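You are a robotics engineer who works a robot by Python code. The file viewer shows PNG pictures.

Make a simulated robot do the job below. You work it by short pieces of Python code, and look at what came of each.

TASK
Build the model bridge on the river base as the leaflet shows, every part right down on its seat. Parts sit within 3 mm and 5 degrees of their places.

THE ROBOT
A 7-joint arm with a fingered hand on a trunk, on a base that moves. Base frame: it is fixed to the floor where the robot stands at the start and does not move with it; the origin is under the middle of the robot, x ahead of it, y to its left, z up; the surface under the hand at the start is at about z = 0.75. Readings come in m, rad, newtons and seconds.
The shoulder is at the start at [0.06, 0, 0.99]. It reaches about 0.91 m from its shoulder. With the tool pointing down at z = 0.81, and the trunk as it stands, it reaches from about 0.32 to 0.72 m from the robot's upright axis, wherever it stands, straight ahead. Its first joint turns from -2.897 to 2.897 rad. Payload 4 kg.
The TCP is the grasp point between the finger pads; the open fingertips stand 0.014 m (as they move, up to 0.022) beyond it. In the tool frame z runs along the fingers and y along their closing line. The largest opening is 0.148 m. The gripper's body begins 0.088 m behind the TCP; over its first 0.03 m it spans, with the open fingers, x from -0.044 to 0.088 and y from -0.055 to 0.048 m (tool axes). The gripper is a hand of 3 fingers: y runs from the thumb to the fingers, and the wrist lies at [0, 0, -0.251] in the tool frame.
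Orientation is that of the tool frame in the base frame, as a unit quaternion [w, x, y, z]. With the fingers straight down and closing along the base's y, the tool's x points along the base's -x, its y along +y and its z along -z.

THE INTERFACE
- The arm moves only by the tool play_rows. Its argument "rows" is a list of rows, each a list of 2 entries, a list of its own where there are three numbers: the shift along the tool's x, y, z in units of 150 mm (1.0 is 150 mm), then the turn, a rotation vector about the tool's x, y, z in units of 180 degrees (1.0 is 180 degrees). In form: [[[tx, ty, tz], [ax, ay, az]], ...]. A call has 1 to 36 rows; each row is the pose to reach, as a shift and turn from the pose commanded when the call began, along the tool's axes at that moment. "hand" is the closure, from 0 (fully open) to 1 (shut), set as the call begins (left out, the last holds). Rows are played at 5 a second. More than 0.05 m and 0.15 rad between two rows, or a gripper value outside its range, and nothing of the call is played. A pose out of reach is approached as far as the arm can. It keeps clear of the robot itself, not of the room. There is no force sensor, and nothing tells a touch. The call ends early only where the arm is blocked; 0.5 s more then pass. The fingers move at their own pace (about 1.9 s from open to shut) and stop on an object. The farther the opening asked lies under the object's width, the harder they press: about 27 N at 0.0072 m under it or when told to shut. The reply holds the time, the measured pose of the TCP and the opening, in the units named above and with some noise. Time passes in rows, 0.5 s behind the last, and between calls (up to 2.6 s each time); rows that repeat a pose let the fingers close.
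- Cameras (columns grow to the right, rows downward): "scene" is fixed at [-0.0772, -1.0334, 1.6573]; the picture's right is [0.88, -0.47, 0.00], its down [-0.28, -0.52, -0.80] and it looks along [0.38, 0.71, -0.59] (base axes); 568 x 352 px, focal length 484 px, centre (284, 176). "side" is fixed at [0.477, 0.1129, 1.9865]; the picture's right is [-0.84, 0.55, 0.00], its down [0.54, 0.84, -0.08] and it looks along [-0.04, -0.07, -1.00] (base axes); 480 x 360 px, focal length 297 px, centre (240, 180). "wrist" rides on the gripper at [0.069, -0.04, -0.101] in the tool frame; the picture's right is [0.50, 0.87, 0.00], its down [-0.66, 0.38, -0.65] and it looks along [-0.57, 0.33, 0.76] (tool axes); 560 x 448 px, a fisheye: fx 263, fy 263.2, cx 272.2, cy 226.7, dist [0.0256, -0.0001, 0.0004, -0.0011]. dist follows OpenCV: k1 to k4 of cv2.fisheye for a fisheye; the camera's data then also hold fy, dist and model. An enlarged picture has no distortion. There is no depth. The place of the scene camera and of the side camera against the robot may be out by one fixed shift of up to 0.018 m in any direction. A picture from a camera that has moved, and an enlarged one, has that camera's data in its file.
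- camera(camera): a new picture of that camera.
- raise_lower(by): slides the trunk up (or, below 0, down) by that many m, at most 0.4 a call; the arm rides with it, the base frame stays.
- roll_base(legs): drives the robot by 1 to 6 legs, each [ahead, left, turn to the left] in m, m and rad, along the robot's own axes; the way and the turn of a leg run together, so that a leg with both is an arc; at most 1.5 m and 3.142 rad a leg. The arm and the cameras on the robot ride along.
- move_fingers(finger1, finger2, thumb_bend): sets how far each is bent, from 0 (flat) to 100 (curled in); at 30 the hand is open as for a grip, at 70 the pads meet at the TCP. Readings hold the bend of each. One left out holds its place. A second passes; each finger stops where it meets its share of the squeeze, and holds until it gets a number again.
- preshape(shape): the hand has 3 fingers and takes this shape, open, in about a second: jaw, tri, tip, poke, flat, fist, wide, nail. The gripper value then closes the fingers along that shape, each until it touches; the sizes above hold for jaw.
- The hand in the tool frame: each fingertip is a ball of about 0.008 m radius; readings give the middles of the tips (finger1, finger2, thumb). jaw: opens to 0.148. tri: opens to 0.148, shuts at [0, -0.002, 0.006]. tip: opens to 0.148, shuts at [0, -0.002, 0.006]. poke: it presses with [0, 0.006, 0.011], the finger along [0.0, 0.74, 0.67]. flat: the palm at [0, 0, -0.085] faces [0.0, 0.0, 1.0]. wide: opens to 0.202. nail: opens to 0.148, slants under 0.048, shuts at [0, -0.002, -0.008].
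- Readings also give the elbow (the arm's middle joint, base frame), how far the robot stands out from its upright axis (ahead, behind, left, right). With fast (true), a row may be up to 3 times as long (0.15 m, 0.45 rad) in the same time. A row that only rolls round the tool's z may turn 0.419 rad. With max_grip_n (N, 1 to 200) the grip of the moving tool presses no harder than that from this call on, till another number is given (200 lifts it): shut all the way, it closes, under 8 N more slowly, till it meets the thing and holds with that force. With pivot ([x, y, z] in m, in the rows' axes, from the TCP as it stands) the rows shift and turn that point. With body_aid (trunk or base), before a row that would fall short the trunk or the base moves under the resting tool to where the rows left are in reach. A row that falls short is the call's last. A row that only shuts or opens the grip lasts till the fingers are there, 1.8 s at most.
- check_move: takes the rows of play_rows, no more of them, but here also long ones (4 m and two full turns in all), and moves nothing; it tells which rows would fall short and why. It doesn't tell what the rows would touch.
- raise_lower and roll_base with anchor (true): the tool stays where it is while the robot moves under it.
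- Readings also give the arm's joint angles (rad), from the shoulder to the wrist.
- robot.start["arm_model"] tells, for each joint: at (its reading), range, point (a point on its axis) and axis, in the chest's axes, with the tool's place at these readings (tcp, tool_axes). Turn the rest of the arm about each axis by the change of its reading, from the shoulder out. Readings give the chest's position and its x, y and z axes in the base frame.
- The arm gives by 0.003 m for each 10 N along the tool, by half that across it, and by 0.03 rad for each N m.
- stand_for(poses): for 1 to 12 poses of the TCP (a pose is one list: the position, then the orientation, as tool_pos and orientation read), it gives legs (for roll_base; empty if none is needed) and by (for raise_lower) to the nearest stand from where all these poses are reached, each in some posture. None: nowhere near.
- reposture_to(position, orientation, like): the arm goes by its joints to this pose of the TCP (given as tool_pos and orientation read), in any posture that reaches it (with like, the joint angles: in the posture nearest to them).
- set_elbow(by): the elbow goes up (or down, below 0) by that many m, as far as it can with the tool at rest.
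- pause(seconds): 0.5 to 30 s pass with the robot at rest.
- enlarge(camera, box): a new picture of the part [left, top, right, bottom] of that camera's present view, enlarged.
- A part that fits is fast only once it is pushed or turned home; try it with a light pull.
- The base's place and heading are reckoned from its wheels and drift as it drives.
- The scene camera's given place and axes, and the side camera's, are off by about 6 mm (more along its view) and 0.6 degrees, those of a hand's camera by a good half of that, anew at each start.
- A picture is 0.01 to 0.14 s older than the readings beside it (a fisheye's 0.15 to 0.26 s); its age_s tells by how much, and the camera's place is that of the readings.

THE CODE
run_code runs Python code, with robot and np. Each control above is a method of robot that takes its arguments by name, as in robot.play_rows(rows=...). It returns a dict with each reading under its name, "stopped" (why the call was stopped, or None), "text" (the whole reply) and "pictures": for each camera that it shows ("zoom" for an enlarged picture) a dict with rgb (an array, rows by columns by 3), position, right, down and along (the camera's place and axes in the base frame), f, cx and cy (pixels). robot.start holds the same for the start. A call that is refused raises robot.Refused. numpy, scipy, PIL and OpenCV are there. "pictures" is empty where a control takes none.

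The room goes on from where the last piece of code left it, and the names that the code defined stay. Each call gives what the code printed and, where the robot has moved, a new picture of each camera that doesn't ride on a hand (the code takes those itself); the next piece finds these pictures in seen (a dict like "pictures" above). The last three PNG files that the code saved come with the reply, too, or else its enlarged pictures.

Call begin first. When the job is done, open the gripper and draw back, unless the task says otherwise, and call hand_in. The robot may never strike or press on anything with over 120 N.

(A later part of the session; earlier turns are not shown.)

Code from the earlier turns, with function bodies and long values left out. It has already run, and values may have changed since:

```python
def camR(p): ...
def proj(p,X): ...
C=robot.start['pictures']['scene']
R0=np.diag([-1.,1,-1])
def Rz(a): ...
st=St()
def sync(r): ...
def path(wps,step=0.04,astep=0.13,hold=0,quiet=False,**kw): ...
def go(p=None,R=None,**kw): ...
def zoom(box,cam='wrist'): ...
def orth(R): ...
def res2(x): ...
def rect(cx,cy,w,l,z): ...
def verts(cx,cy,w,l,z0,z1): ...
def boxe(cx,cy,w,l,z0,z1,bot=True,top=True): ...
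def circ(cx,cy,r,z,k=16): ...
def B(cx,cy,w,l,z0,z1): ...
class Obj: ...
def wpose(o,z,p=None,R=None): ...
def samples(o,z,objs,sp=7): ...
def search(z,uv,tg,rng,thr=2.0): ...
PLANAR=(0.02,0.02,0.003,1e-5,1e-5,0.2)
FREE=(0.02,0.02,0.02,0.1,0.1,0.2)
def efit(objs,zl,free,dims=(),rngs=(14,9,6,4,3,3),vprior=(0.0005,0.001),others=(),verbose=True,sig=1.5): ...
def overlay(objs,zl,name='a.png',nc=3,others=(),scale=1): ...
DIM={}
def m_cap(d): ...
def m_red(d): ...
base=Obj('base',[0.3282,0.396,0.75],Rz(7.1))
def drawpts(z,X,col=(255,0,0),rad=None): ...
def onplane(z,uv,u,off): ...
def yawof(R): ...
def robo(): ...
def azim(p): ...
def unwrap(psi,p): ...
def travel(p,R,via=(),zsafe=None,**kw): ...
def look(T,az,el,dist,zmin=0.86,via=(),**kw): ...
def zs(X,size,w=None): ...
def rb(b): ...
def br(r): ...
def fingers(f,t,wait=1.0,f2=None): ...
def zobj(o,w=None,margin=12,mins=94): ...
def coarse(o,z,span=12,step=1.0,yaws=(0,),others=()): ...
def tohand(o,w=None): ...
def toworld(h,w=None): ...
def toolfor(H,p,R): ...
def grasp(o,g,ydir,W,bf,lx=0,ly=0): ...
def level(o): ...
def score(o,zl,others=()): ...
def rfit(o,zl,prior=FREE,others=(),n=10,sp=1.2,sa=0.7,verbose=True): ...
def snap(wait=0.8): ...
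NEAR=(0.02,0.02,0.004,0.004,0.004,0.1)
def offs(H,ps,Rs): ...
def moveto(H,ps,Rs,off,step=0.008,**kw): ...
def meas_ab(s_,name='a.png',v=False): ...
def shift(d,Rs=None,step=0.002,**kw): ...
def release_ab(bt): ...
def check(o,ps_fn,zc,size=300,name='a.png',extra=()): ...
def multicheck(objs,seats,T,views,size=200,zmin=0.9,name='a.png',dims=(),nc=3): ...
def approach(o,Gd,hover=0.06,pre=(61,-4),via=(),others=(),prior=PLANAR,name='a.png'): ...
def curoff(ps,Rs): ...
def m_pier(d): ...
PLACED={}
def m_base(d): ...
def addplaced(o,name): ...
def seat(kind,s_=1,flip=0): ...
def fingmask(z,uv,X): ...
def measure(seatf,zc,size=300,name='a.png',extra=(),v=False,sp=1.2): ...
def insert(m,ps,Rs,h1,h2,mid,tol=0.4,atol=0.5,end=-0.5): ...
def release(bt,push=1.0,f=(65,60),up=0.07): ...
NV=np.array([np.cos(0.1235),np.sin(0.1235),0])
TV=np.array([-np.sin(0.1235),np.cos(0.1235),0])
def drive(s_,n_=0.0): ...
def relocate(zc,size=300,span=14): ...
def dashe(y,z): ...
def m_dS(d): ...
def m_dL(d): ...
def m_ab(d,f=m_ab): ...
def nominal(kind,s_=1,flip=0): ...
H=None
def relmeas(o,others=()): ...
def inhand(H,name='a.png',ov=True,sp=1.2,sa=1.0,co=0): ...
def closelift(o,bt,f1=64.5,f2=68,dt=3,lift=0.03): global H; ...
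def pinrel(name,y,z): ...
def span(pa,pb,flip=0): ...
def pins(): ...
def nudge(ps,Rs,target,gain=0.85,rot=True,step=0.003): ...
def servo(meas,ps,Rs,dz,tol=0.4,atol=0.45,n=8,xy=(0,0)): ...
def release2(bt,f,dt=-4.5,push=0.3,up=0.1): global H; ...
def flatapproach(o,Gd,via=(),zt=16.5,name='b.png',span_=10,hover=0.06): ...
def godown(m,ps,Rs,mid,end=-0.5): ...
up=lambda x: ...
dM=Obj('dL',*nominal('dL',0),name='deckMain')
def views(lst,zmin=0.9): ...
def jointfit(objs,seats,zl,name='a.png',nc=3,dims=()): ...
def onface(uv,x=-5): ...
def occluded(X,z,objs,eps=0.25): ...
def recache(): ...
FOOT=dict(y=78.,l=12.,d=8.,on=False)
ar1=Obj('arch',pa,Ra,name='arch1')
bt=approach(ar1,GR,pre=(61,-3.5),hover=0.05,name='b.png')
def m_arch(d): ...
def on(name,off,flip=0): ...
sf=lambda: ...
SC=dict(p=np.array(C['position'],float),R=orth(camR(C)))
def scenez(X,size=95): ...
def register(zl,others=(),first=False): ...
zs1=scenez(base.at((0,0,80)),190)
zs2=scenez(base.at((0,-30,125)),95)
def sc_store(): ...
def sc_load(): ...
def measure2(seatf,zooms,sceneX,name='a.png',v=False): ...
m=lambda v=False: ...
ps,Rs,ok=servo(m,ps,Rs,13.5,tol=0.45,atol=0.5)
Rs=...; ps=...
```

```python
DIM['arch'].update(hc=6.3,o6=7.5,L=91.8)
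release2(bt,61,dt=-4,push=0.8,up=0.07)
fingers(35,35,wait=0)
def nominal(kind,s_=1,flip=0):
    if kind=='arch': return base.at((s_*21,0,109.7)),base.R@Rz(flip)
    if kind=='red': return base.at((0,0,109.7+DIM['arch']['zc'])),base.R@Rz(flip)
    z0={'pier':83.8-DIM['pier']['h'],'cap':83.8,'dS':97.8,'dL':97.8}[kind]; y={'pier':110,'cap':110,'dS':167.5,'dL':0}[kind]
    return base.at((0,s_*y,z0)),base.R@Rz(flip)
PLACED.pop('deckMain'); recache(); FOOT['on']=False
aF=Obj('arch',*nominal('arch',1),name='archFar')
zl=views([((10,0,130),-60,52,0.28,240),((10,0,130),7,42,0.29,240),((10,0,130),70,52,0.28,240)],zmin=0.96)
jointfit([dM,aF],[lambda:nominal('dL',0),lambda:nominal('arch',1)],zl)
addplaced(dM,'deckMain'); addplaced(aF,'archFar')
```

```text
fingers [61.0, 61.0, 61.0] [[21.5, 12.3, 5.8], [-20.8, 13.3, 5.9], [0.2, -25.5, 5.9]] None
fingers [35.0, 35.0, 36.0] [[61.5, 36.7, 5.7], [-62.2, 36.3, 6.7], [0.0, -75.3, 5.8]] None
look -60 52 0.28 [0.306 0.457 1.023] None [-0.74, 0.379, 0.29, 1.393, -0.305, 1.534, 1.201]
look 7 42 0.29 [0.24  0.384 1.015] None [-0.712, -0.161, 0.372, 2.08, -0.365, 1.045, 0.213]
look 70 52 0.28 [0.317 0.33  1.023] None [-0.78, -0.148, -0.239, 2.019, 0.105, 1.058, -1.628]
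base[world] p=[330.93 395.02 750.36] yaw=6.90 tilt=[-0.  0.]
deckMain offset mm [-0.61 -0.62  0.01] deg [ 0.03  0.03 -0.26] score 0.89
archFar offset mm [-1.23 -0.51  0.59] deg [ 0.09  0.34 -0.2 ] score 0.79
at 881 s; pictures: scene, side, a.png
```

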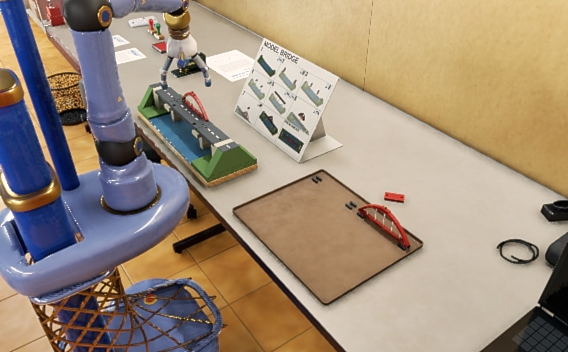

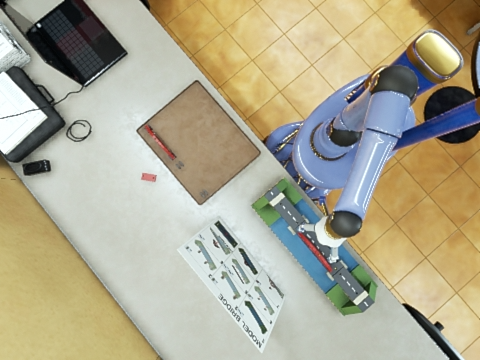

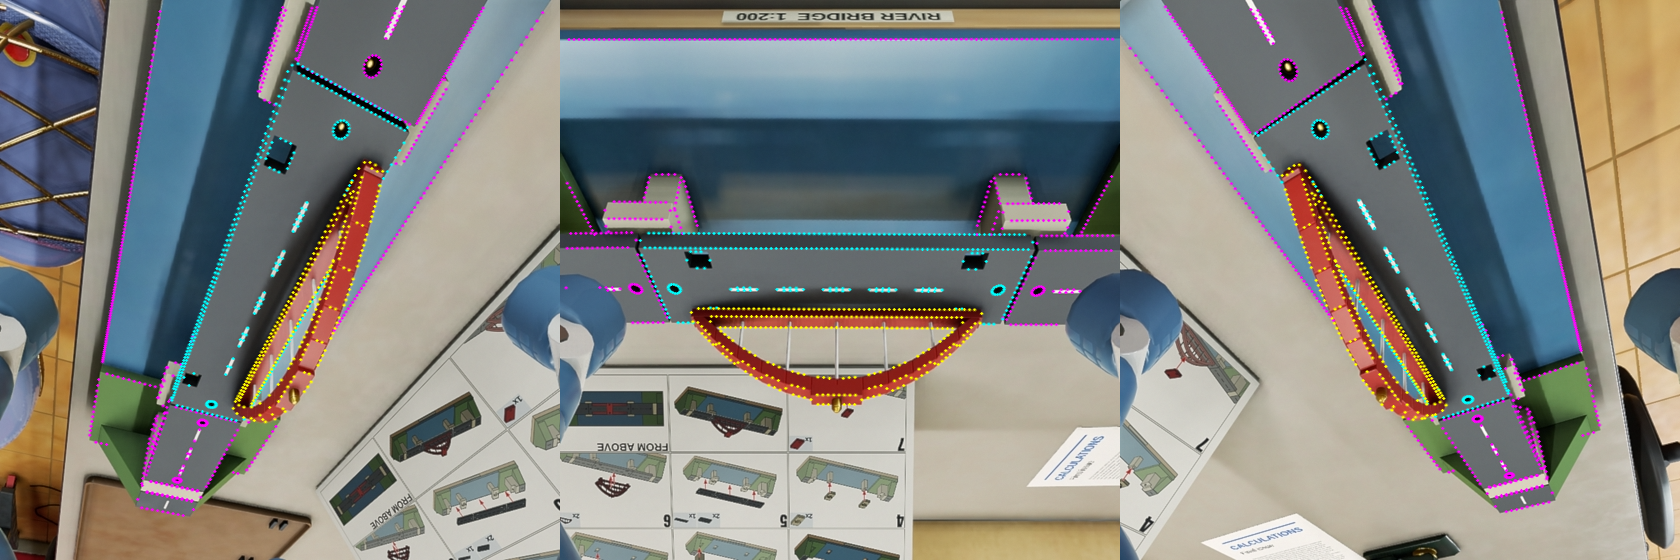

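```python
r=travel([0.43,0.0,1.02],Rz(-60)@R0,via=[(0.38,0.2,1.03)])
r=robot.roll_base(legs=[[0,0,-0.02]]); sync(r); print(r['robot x, y, heading'])
drive(-0.09,0.0)
ar2=Obj('arch',ar1.p.copy(),Rz(7.59),name='arch2'); ar2.p=np.array([0.5967,-0.0945,0.764])+Rz(7.59)@[0,-0.206,0]; print(ar2)
ZR2=[]
for az,el,dd in [(-30,50,0.26),(-83,62,0.25)]:
    w=look(ar2.at((0,0,25)),az,el,dd,zmin=0.86); ZR2.append(zs(ar2.at((0,0,25)),220))
coarse(ar2,ZR2[0],span=12); efit([ar2],ZR2,[(0.01,0.01,0.003,0.002,0.03,0.1)],rngs=(8,5,3,2)); overlay([ar2],ZR2,nc=2)
```

```text
t 884.3 pos [ 0.4293 -0.0017  1.0193] err mm [-0.7 -1.7 -0.7] rot err deg [ 0.07  0.35 -0.1 ] w 0.1105 bend [35.0, 35.0, 35.0] stopped None
[-0.0104, 0.0738, 0.124]
drove [0.0127, -0.0865, 0.122] [0.4475, -0.1751, 1.0197] None [-0.424, 0.166] [-0.204, 0.11, -0.62, 1.745, 0.065, 1.312, -0.812]
arch2[world] p=[ 623.91 -298.7   764.  ] yaw=7.59 tilt=[-0.  0.]
look -30 50 0.26 [ 0.57  -0.267  0.913] None [0.024, 0.461, -0.565, 1.695, 0.288, 0.791, -1.093]
look -83 62 0.25 [ 0.62  -0.268  0.915] None [0.052, 0.827, -0.731, 1.105, 0.468, 1.339, -0.169]
coarse 7.36 [1. 0. 0.] 0
fit n=420 inl=0.94 med=0.20px
   arch2[world] p=[ 624.75 -298.43  764.27] yaw=7.66 tilt=[-0.02  0.33] sd [0.4  0.4  0.53] [0.1  0.15 0.1 ]
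   view shifts mm [[0.1, -0.3, 0.1], [-0.1, 0.3, -0.1]]
at 892 s; pictures: scene, side, a.png
```

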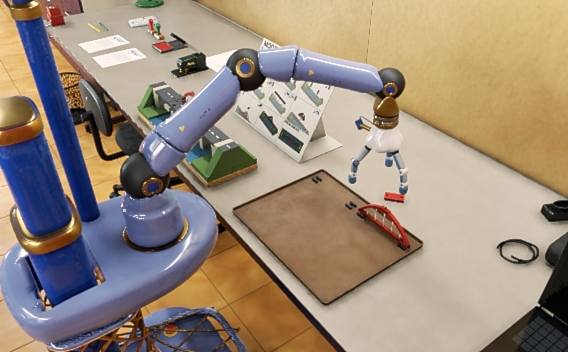

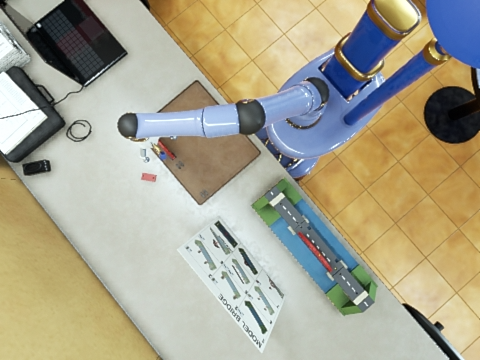

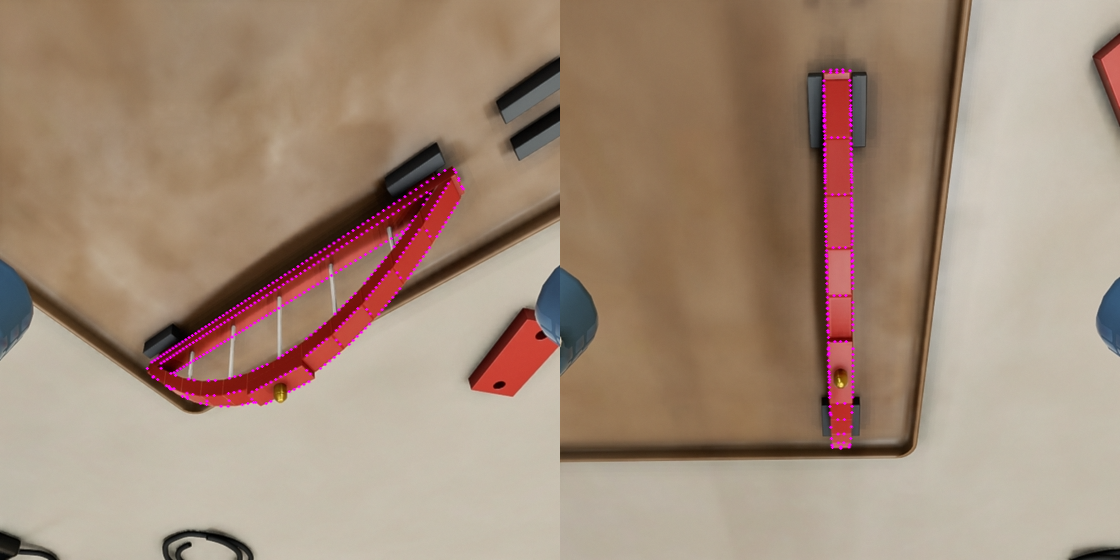

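```python
import inspect
print(st.p, yawof(st.R))
```

```text
[ 0.6221 -0.2684  0.9176] -112.87871229091076
at 892 s; pictures: none, as the robot has not moved
```

```python
print(ar2, FOOT)
GR=dict(g=(0,0,60),ydir=(1,0,0),W=10,bf=66)
pg,Rg,bt=grasp(ar2,**GR); print(pg,yawof(Rg),bt)
bt=approach(ar2,GR,pre=(61,-3.5),hover=0.05)
```

```text
arch2[world] p=[ 624.75 -298.43  764.27] yaw=7.66 tilt=[-0.02  0.33] {'y': 78.0, 'l': 12.0, 'd': 9.5, 'on': False}
[ 0.6299 -0.2978  0.8302] -82.34063726443107 64.97297297297297
fingers [61.0, 61.0, 61.0] [[22.1, 12.3, 6.0], [-22.4, 11.6, 5.7], [0.1, -22.7, 5.8]] None
t 895.3 pos [ 0.6297 -0.2975  0.8776] err mm [ 0.2  0.3 -2.7] rot err deg [ 0.24  0.1  -0.12] w 0.0273 bend [61.0, 61.0, 61.0] stopped None
[0.234, 0.909, -0.557, 0.997, 0.445, 1.344, -0.717]
fit n=240 inl=0.83 med=0.29px
   arch2[world] p=[ 625.04 -298.41  765.37] yaw=7.57 tilt=[-0.  0.] sd [0.16 0.14 0.69] [0.   0.   0.08]
   score 0.69 agree 3/10 moved [0.28 0.02 1.11]
t 897.6 pos [ 0.6295 -0.2988  0.8341] err mm [-0.3 -1.   0.7] rot err deg [-0.09  0.07 -0.03] w 0.0273 bend [61.0, 61.0, 61.0] stopped None
fit n=240 inl=0.81 med=0.31px
   arch2[world] p=[ 625.34 -299.02  764.28] yaw=7.62 tilt=[-0.  0.] sd [0.17 0.19 0.44] [0.   0.   0.09]
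   score 0.69 agree 9/10 moved [ 0.31 -0.61 -1.09]
left to go [ 0.621   0.3411 -3.7277]
at 899 s; pictures: scene, side, a.png
```

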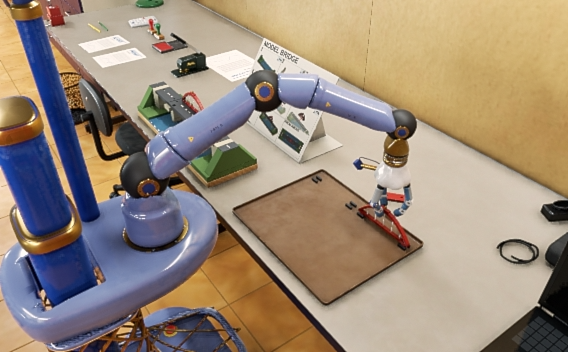

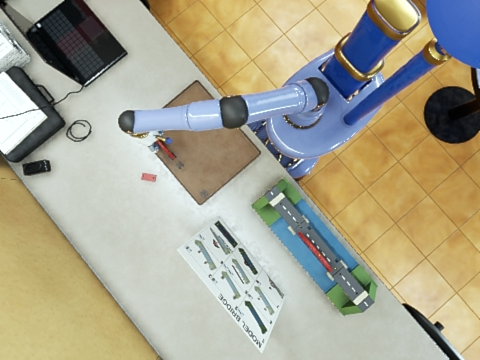

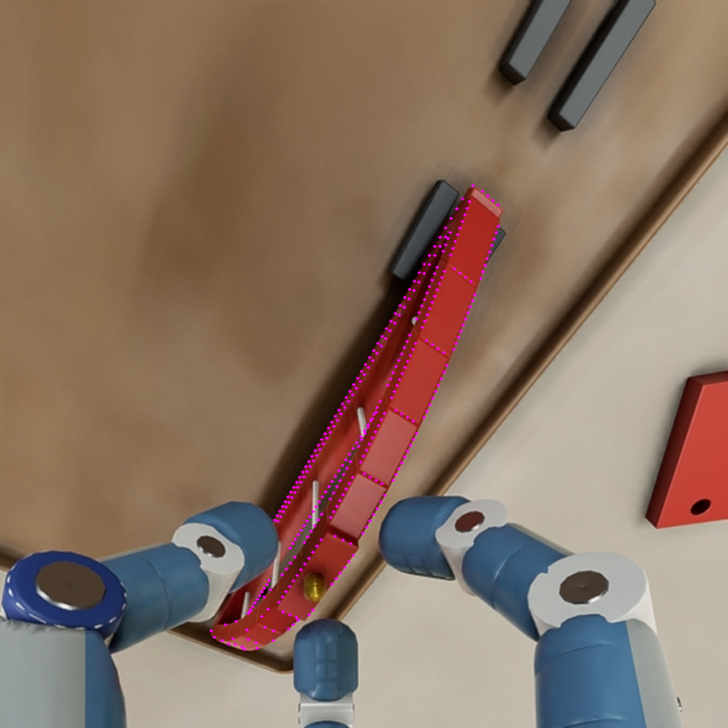

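```python
z=closelift(ar2,bt,f1=64.5,f2=68,dt=3,lift=0.025)
FOOT.update(on=True,d=9.5)
print(H, st.last['fingertips'])
print(PLACED.keys())
```

```text
fingers [64.0, 64.0, 64.0] [[17.3, 8.5, 6.6], [-17.9, 8.6, 6.0], [-0.1, -19.9, 6.2]] None
fingers [68.0, 69.0, 66.0] [[9.7, 6.2, 4.9], [-9.2, 6.7, 4.7], [0.0, -15.1, 6.2]] None
coarse 6.68 [4.   0.25 0.  ] 0
fit n=276 inl=0.84 med=0.24px
   arch2[tool] p=[ 0.89 -4.37 65.62] yaw=90.14 tilt=[-0.09 -0.05] sd [0.14 0.12 0.31] [0.12 0.22 0.1 ]
   score 0.72 agree 2/10 moved [-3.51 -0.51 -4.11]
   world arch2[world] p=[ 625.5  -298.37  764.3 ] yaw=7.41 tilt=[-0.06  0.12]
t 904.9 pos [ 0.6309 -0.297   0.8547] err mm [ 0.9  1.6 -0.2] rot err deg [ 0.02 -0.11 -0.01] w 0.0077 bend [69.0, 69.0, 66.0] stopped None
fit n=264 inl=0.72 med=0.22px
   arch2[tool] p=[ 1.12 -2.01 65.54] yaw=90.23 tilt=[ 2.41 -0.28] sd [0.13 0.15 0.31] [0.13 0.2  0.12]
   score 0.49 agree 5/10 moved [ 0.23  2.36 -0.08]
   world arch2[world] p=[ 627.64 -296.17  788.9 ] yaw=7.33 tilt=[ 0.52 -2.32]
arch2[tool] p=[ 1.12 -2.01 65.54] yaw=90.23 tilt=[ 2.41 -0.28] [[0.0097, 0.0062, 0.0049], [-0.0079, 0.0059, 0.0046], [0.0, -0.0151, 0.0062]]
dict_keys(['abNear', 'abFar', 'pierNear', 'pierFar', 'capNear', 'capFar', 'deckNear', 'deckFar', 'deckMain', 'archFar'])
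at 906 s; pictures: scene, side, a.png
```

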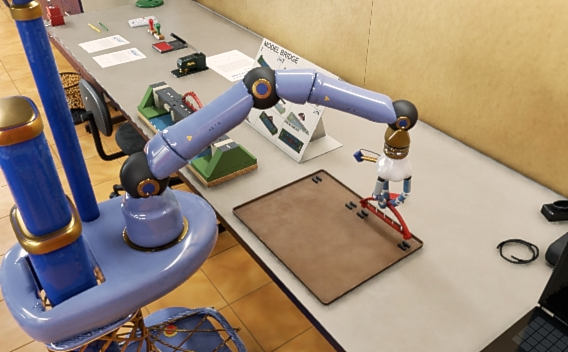

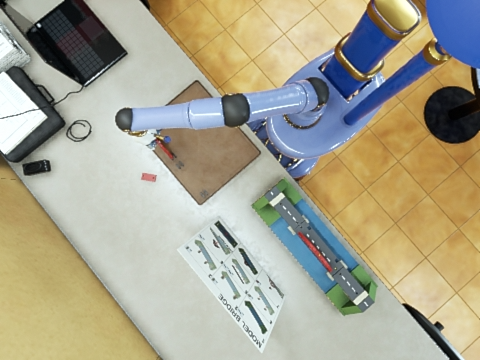

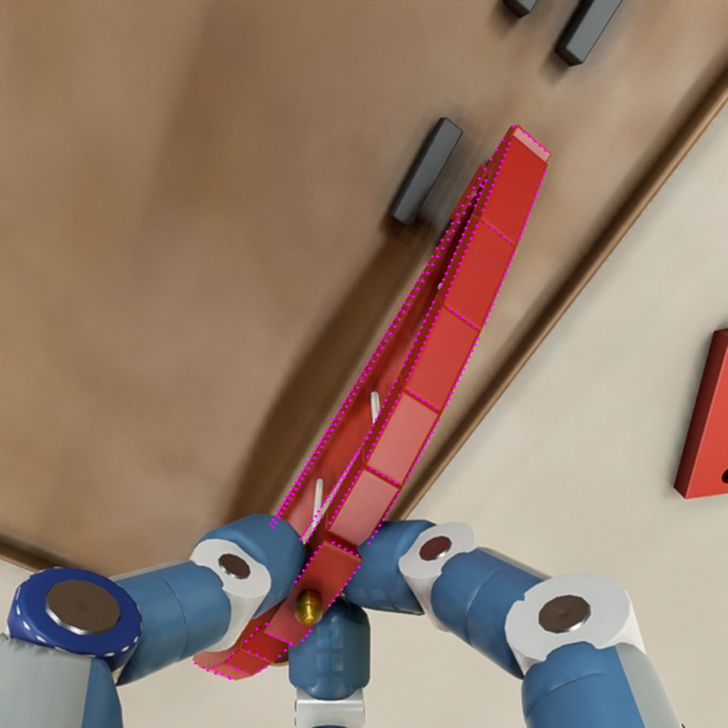

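```python
r=go(st.p+[0,0,0.13],step=0.012)
z=inhand(H)
p=NV*0.46+TV*(-0.05); p[2]=1.03
r=travel(p,Rz(-83)@R0,step=0.02); print(r['joint angles'])
z=inhand(H)
print(st.last['fingertips'])
```

```text
t 908.4 pos [ 0.6289 -0.2987  0.9843] err mm [-0.9 -1.8 -0.1] rot err deg [-0.01  0.04 -0.01] w 0.0076 bend [69.0, 70.0, 66.0] stopped None
fit n=272 inl=0.80 med=0.28px
   arch2[tool] p=[ 1.09 -1.26 65.4 ] yaw=90.18 tilt=[ 3.19 -0.25] sd [0.14 0.13 0.32] [0.12 0.19 0.1 ]
   score 0.68 agree 8/10 moved [-0.03  0.75 -0.14]
   world arch2[world] p=[ 627.74 -298.45  918.87] yaw=7.41 tilt=[ 0.6  -3.08]
t 913.1 pos [0.4626 0.0062 1.0317] err mm [-0.1 -0.8  1.7] rot err deg [-0.38 -0.43 -0.03] w 0.0072 bend [69.0, 70.0, 66.0] stopped None
[-0.583, 0.133, -0.532, 1.679, 0.063, 1.344, 0.038]
fit n=274 inl=0.86 med=0.33px
   arch2[tool] p=[ 1.37 -0.72 64.73] yaw=89.96 tilt=[ 3.88 -0.55] sd [0.11 0.13 0.29] [0.13 0.17 0.1 ]
   score 0.69 agree 8/10 moved [ 0.28  0.54 -0.67]
   world arch2[world] p=[462.     7.38 967.12] yaw=7.15 tilt=[ 0.85 -3.98]
[[0.0087, 0.0055, 0.0054], [-0.0083, 0.0062, 0.0034], [0.0, -0.0151, 0.0062]]
at 914 s; pictures: scene, side, a.png
```

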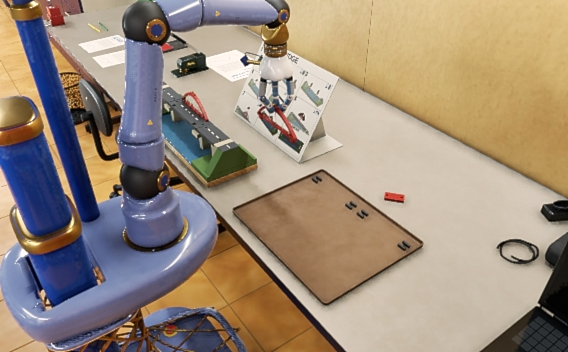

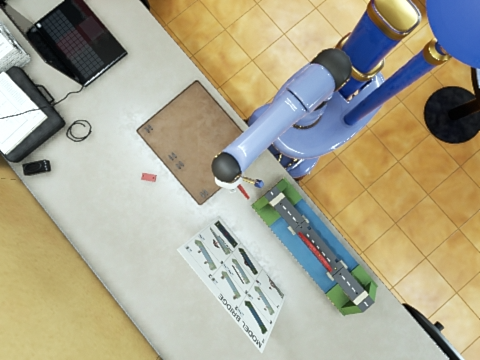

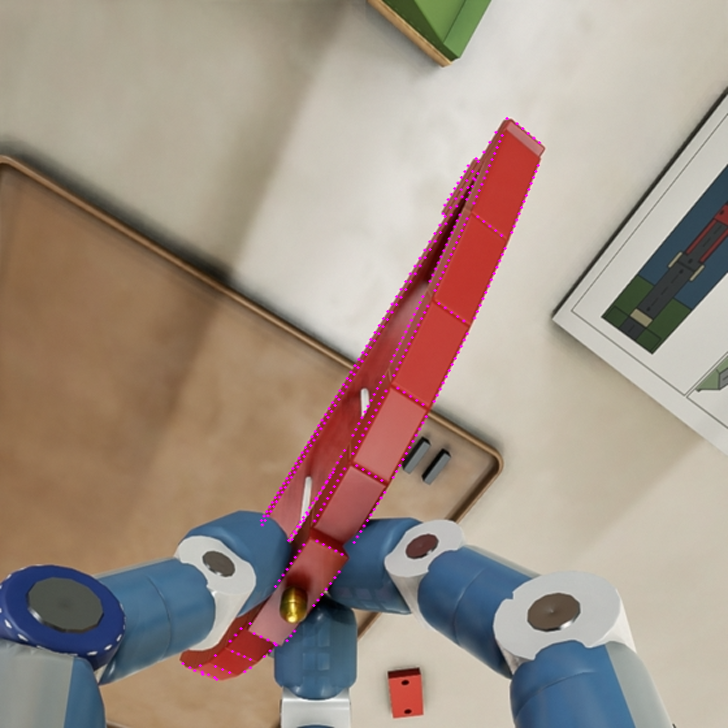

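```python
r=drive(0.08,0.0)
z=inhand(H); print(st.last['fingertips'], st.last['robot x, y, heading'])
print(st.p@NV, st.p@TV)
```

```text
drove [-0.0102, 0.082, 0.12] [0.4418, 0.1769, 1.0306] None [-0.423, 0.167] [-0.581, 0.134, -0.532, 1.679, 0.066, 1.344, 0.035]
fit n=270 inl=0.81 med=0.29px
   arch2[tool] p=[ 1.31 -0.71 64.91] yaw=90.06 tilt=[ 3.89 -0.52] sd [0.13 0.13 0.31] [0.12 0.18 0.1 ]
   score 0.69 agree 6/10 moved [-0.07  0.01  0.18]
   world arch2[world] p=[440.23 177.59 965.99] yaw=7.08 tilt=[ 0.84 -3.95]
[[0.0087, 0.0055, 0.0054], [-0.0083, 0.0062, 0.0034], [0.0, -0.0151, 0.0062]] [-0.0101, 0.0816, 0.12]
0.459311432710373 0.12090495971272065
at 917 s; pictures: scene, side, a.png
```

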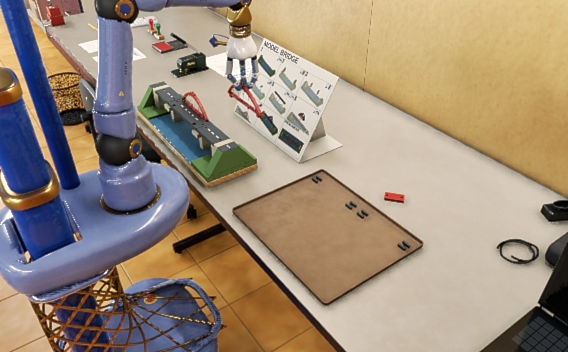

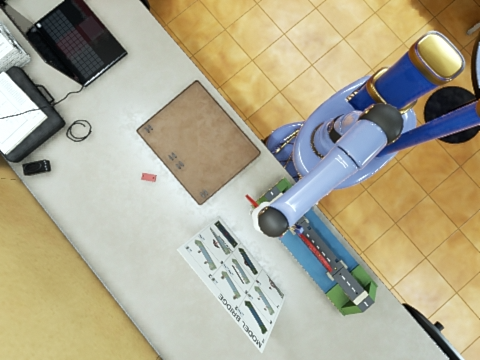

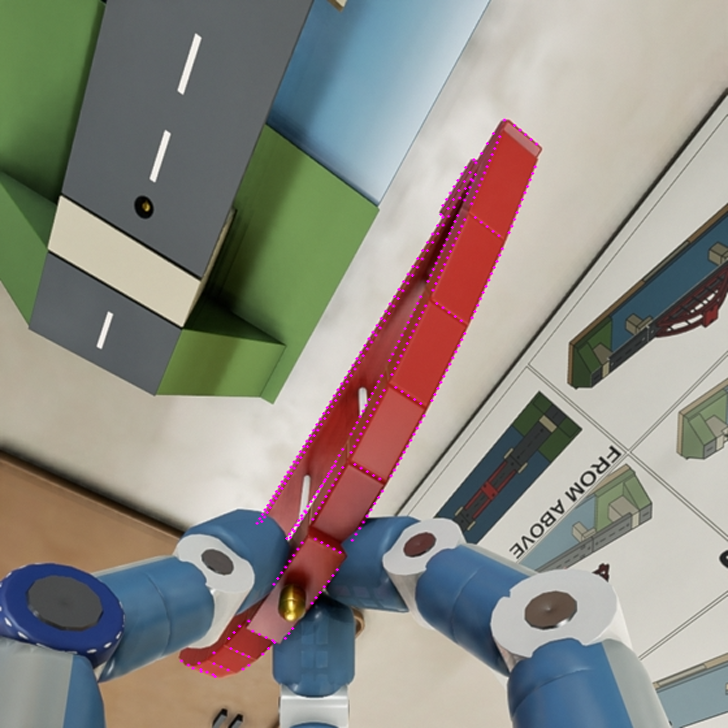

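```python
sf=lambda:on('deckMain',(-21,0,11.8))
ps,Rs=sf(); print(ps,Rs[:,0])
pt,Rt=toolfor(H,ps+np.array([0,0,0.10]),Rs); print(pt,yawof(Rt))
mid=NV*0.36+TV*0.16; mid[2]=1.03
r=path([(mid,st.R),(pt,Rt)],step=0.015); print(r['joint angles'])
z=relocate(base.at((0,0,100)),span=16)
print(rfit(base,[z],PLANAR,others=[H])); overlay([base,H],[z],'a.png',nc=1,scale=1.3)
```

```text
[0.3095 0.3919 0.86  ] [ 0.9933  0.1158 -0.    ]
[0.3147 0.3918 1.0247] -83.32449057699566
t 921.3 pos [0.317  0.3912 1.0255] err mm [ 2.3 -0.6  0.8] rot err deg [0.11 0.04 0.2 ] w 0.0071 bend [69.0, 70.0, 66.0] stopped None
[-0.846, 0.171, -0.159, 1.634, 0.066, 1.396, 0.674]
coarse 7.77 [2. 1. 0.] 0
fit n=546 inl=0.86 med=0.23px
   base[world] p=[332.8  396.5  750.98] yaw=6.91 tilt=[ 0. -0.] sd [0.1  0.12 0.3 ] [0.   0.   0.05]
   score 0.74 agree 10/10 moved [-0.14  0.48  0.98]
0.743409434377338
at 922 s; pictures: scene, side, a.png
```

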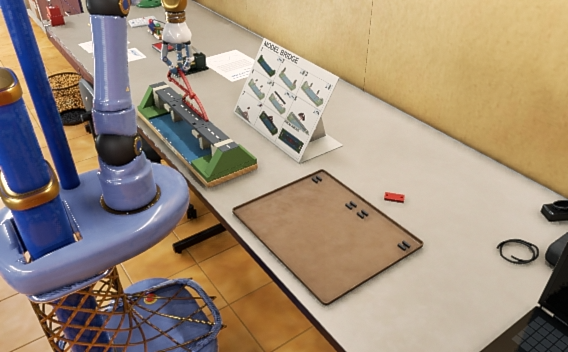

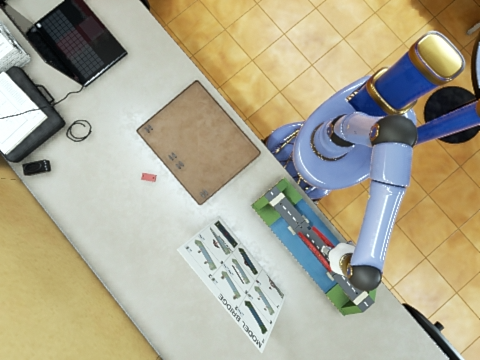

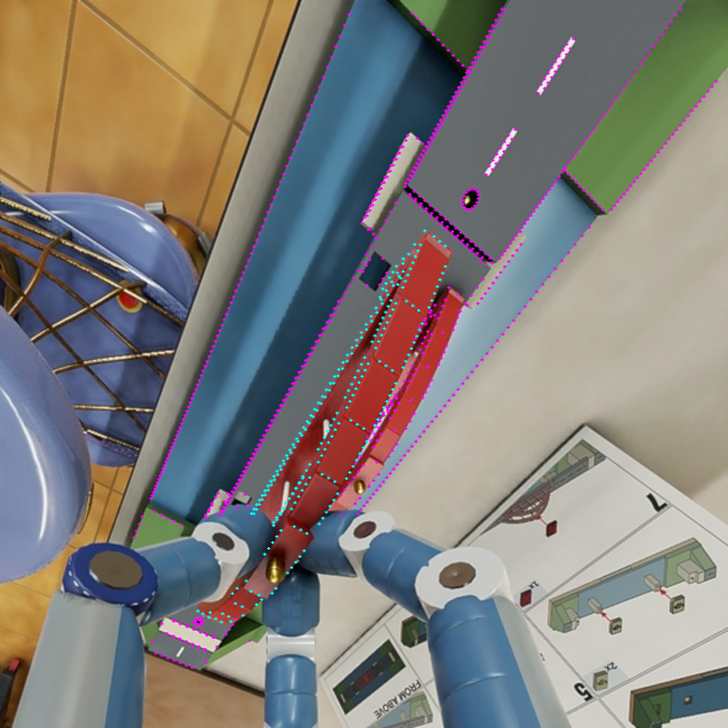

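```python
m=lambda:measure2(sf,[((-10,70,115),130),((0,0,100),330)],(-15,-15,130))
ps,Rs=sf(); moveto(H,ps,Rs,(0,0,50)); ps,Rs=m()
moveto(H,ps,Rs,(0,0,24)); ps,Rs=m(); print(st.last['fingertips'])
```

```text
0.66 0.6 arch2[tool] p=[ 1.37  0.07 65.06] yaw=90.03 tilt=[ 4.37 -0.64] 0.81 base[world] p=[331.86 395.21 749.58] yaw=6.85 tilt=[-0.03  0.03]
  >> offset from seat mm [ 0.83 -1.06 49.77] deg [ 0.04 -0.89 -0.09]
0.69 0.6 arch2[tool] p=[ 1.21 -0.11 64.44] yaw=90.17 tilt=[ 4.6  -0.34] 0.81 base[world] p=[331.   396.11 750.94] yaw=6.74 tilt=[0.01 0.09]
  >> offset from seat mm [-0.16  0.68 24.89] deg [-0.17  0.04 -0.26]
[[0.009, 0.0055, 0.0038], [-0.0083, 0.0062, 0.0034], [0.0, -0.0151, 0.0062]]
at 927 s; pictures: scene, side, a.png, b.png
```

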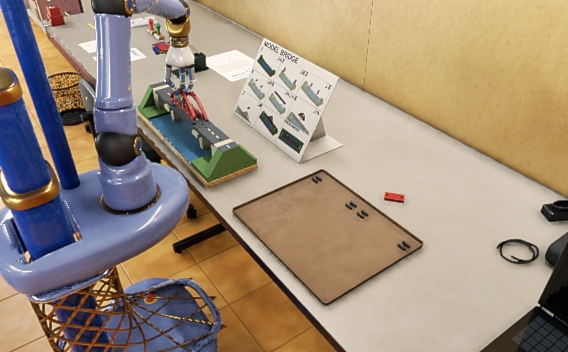

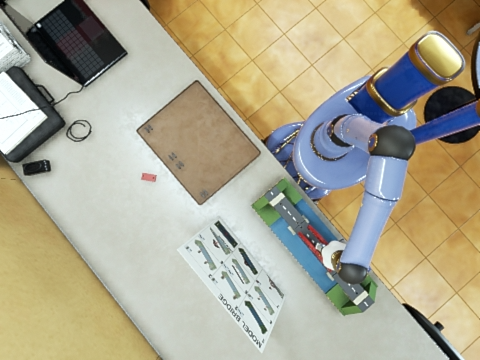

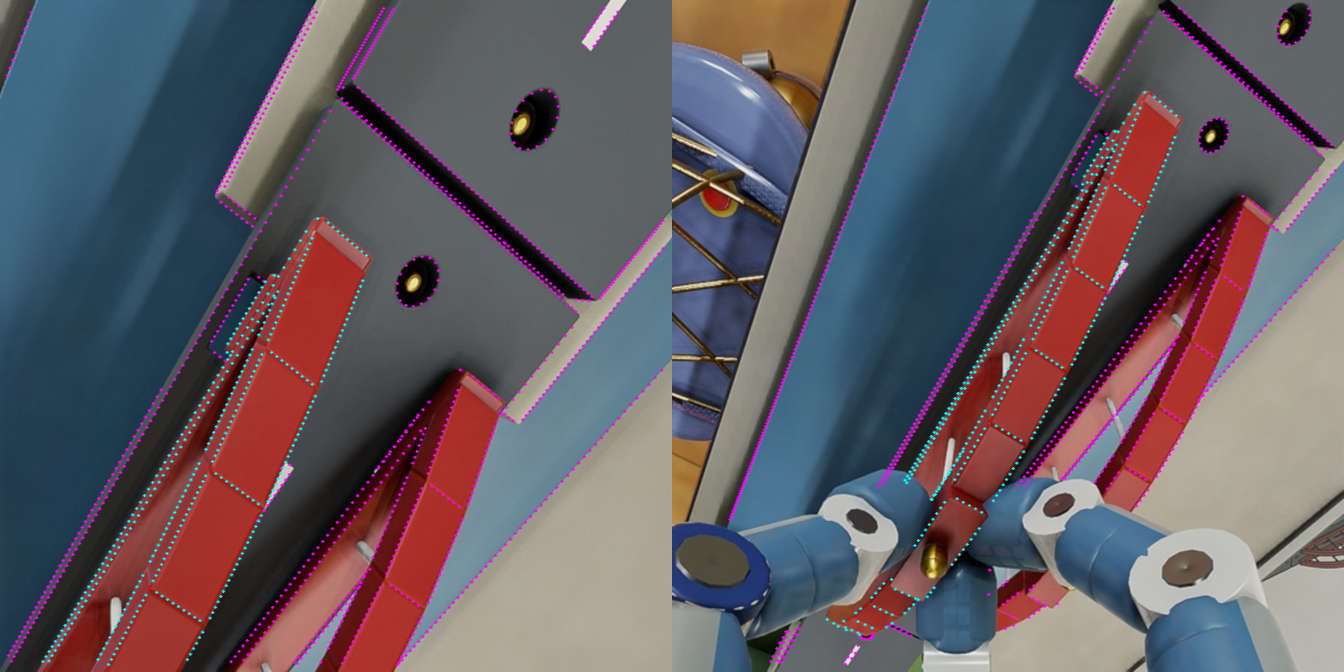

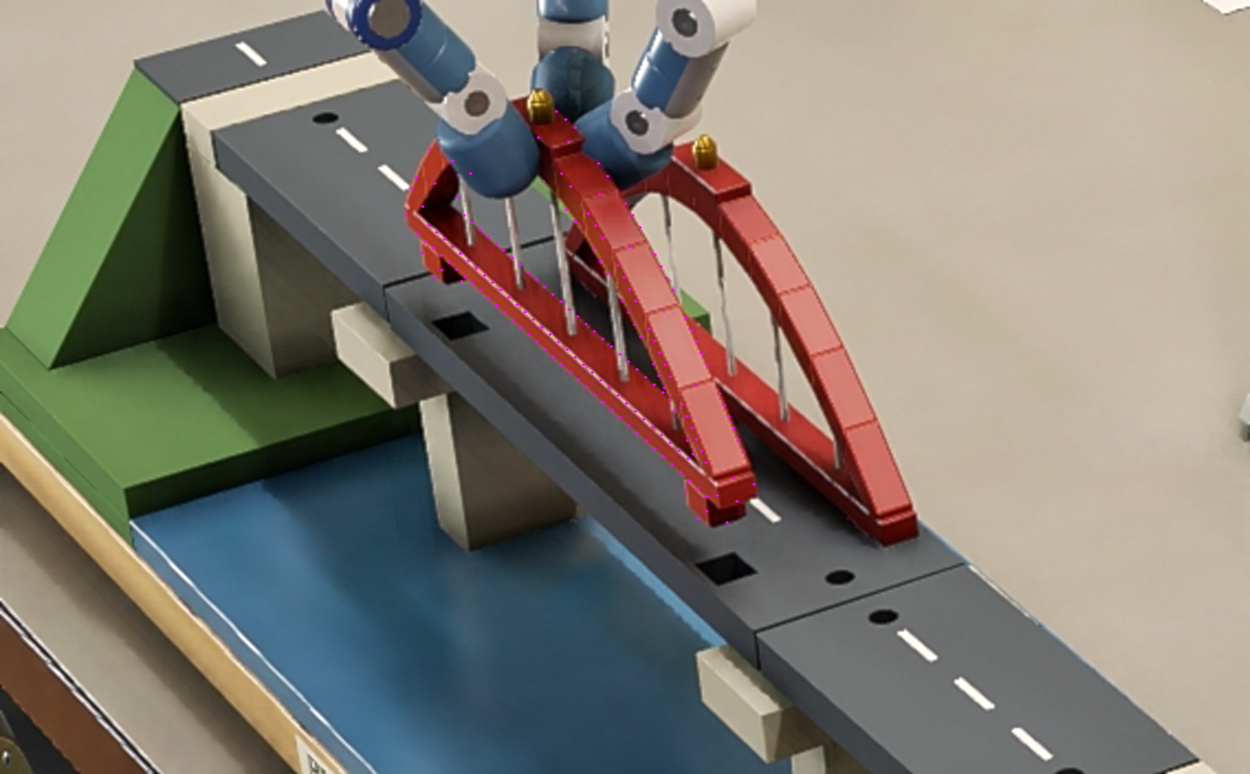

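```python
DB=np.array([0.3,0.4,0.17])
ps,Rs,ok=servo(m,ps,Rs,13.5,tol=0.45); print(ok)
```

```text
0.69 0.63 arch2[tool] p=[ 1.35  0.06 65.05] yaw=90.14 tilt=[ 4.55 -0.62] 0.81 base[world] p=[331.92 396.84 750.83] yaw=6.82 tilt=[-0.01 -0.01]
  >> offset from seat mm [-0.72  0.56 12.12] deg [ 0.1   0.08 -0.23]
0.67 0.58 arch2[tool] p=[ 1.34  0.05 64.97] yaw=90.13 tilt=[ 4.55 -0.59] 0.82 base[world] p=[331.   396.85 749.34] yaw=6.84 tilt=[-0.01  0.05]
  >> offset from seat mm [ 0.14  0.08 13.11] deg [0.08 0.09 0.28]
0.68 0.61 arch2[tool] p=[ 1.35  0.06 64.93] yaw=90.13 tilt=[ 4.58 -0.59] 0.82 base[world] p=[330.84 395.63 750.39] yaw=6.83 tilt=[-0.04  0.09]
  >> offset from seat mm [ 0.18  0.22 13.79] deg [0.08 0.07 0.29]
0.68 0.59 arch2[tool] p=[ 1.33  0.08 65.01] yaw=90.13 tilt=[ 4.55 -0.59] 0.81 base[world] p=[331.99 396.41 750.44] yaw=6.88 tilt=[-0.08  0.04]
  >> offset from seat mm [ 0.22  0.38 13.38] deg [ 0.05  0.09 -0.22]
True
at 932 s; pictures: scene, side, a.png, b.png
```

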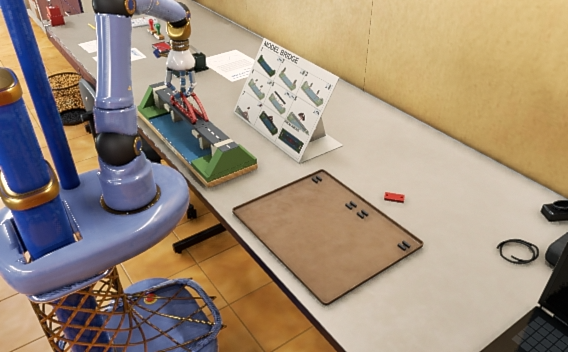

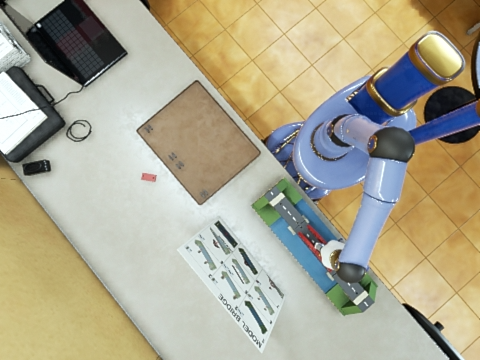

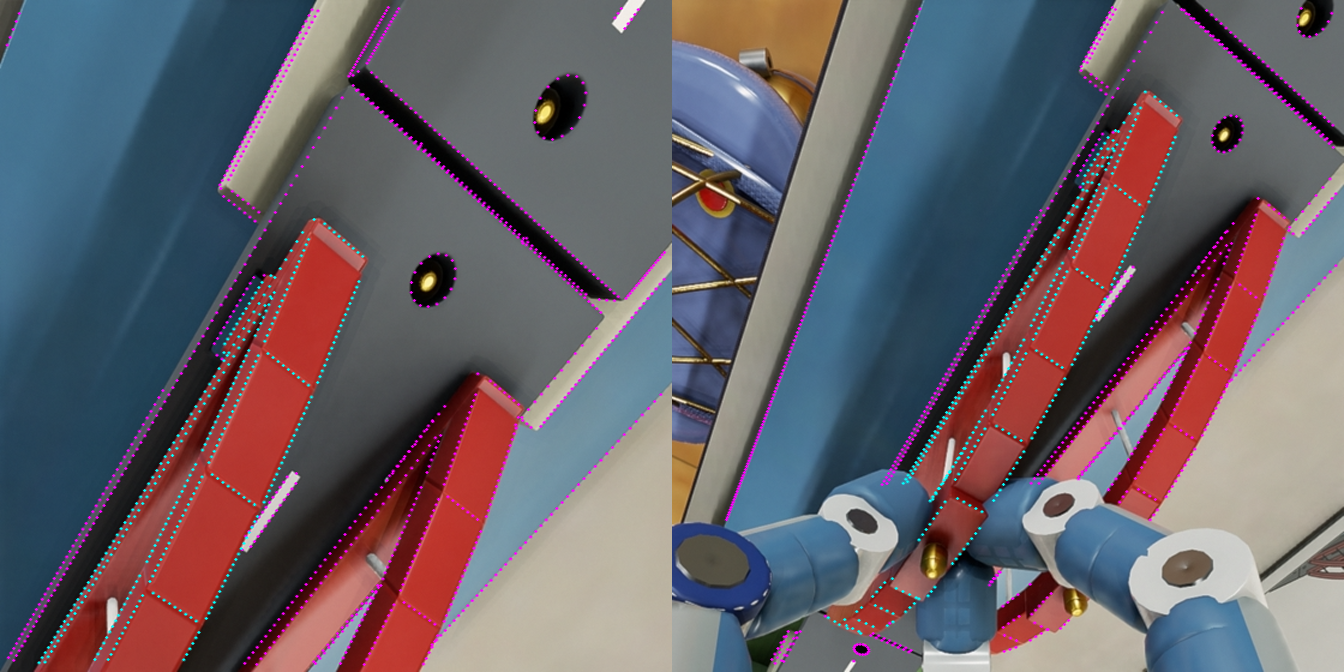

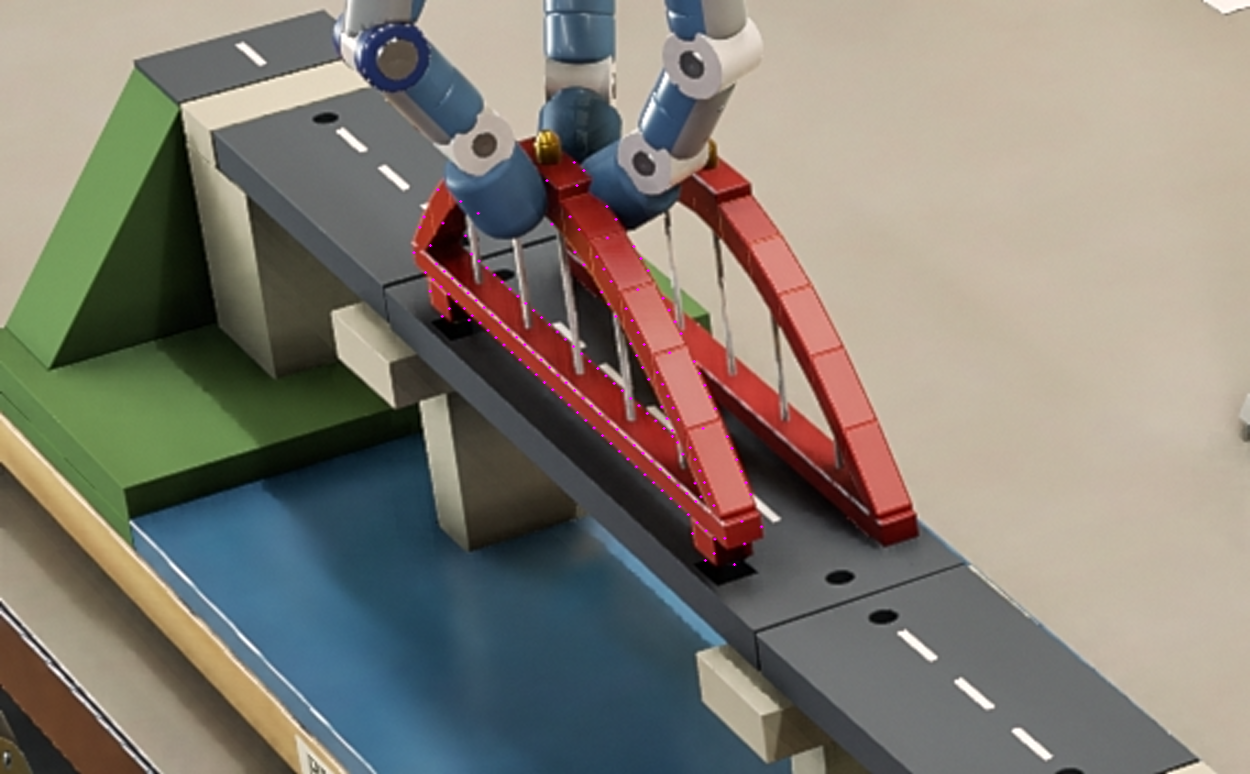

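```python
ps,Rs=godown(m,ps,Rs,5,end=-0.2); print(st.last['fingertips'])
```

```text
0.66 0.62 arch2[tool] p=[ 1.1   0.13 64.93] yaw=90.05 tilt=[ 4.69 -0.35] 0.81 base[world] p=[332.02 395.13 750.38] yaw=6.92 tilt=[-0.15  0.07]
  >> offset from seat mm [0.26 0.61 5.02] deg [-0.19 -0.07 -0.15]
0.66 0.64 arch2[tool] p=[ 1.45  0.23 64.9 ] yaw=90.10 tilt=[ 4.84 -0.69] 0.81 base[world] p=[331.71 396.19 750.14] yaw=6.90 tilt=[-0.12  0.09]
  >> offset from seat mm [0.01 0.51 0.48] deg [ 0.15 -0.22 -0.19]
[[0.009, 0.0055, 0.0038], [-0.0083, 0.0056, 0.0042], [0.0, -0.0151, 0.0062]]
at 936 s; pictures: scene, side, a.png, b.png
```

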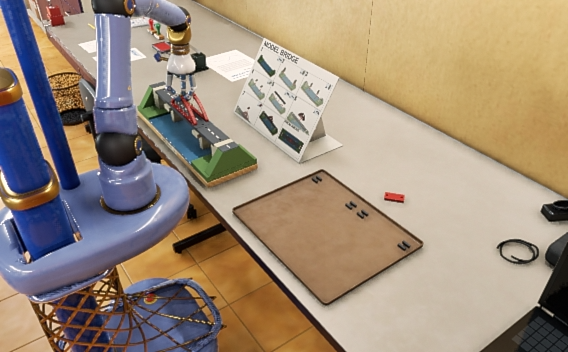

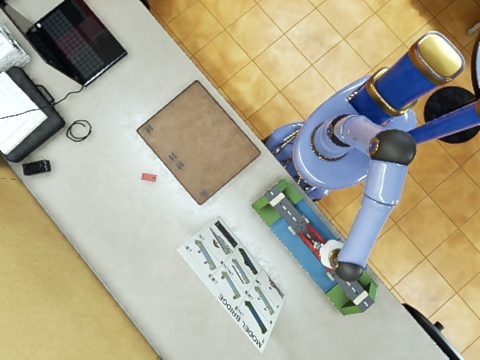

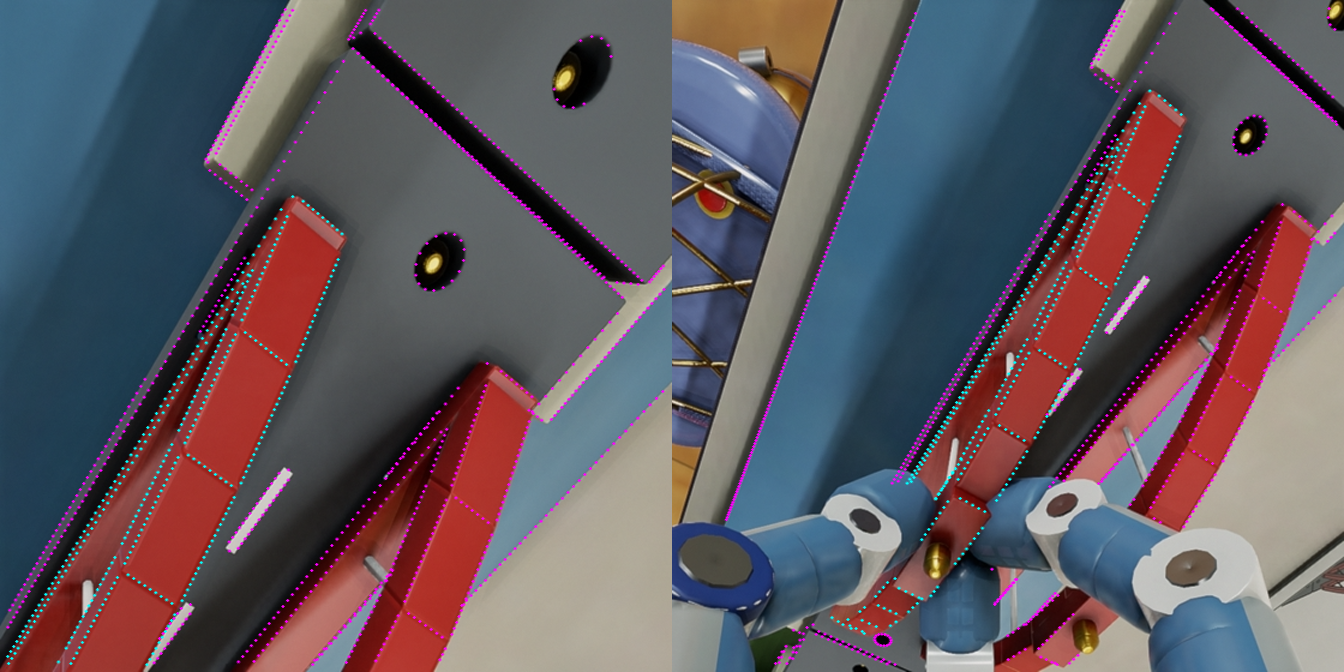

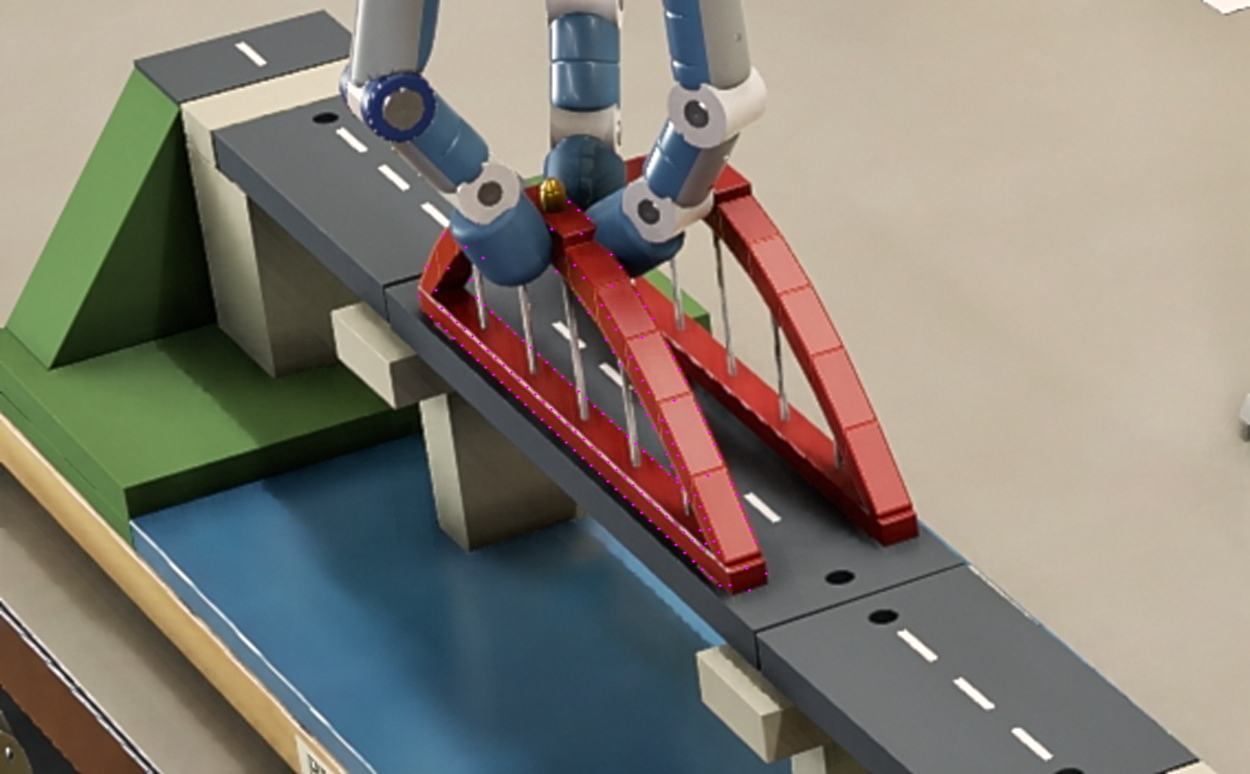

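```python
aN=toworld(H); 
release2(bt,63,dt=-3.5,push=0.7,up=0.07)
FOOT['on']=False
PLACED.pop('archFar'); recache()
zl=views([((0,0,140),-83,60,0.22,260),((0,0,140),-20,50,0.22,260),((0,0,140),-140,50,0.22,260)],zmin=0.955)
jointfit([aF,aN],[lambda:nominal('arch',1),lambda:nominal('arch',-1)],zl)
```

```text
fingers [63.0, 63.0, 61.0] [[18.2, 10.3, 6.1], [-19.1, 10.8, 6.2], [0.7, -23.4, 6.3]] None
look -83 60 0.22 [0.33  0.416 0.989] None [-0.984, 0.295, -0.239, 1.588, -0.007, 1.342, 1.279]
look -20 50 0.22 [0.297 0.409 0.984] None [-1.028, 0.117, -0.07, 1.862, -0.297, 1.138, 0.501]
look -140 50 0.22 [0.36  0.42  0.984] None [-0.937, 0.548, -0.403, 1.272, 0.197, 1.644, 2.061]
base[world] p=[332.07 396.35 750.26] yaw=6.81 tilt=[ 0. -0.]
archFar offset mm [-1.1  -0.49  0.68] deg [-0.11  0.06 -0.22] score 0.71
arch2 offset mm [-1.29 -0.19  0.79] deg [-0.27  0.19 -0.42] score 0.71
at 952 s; pictures: scene, side, a.png
```

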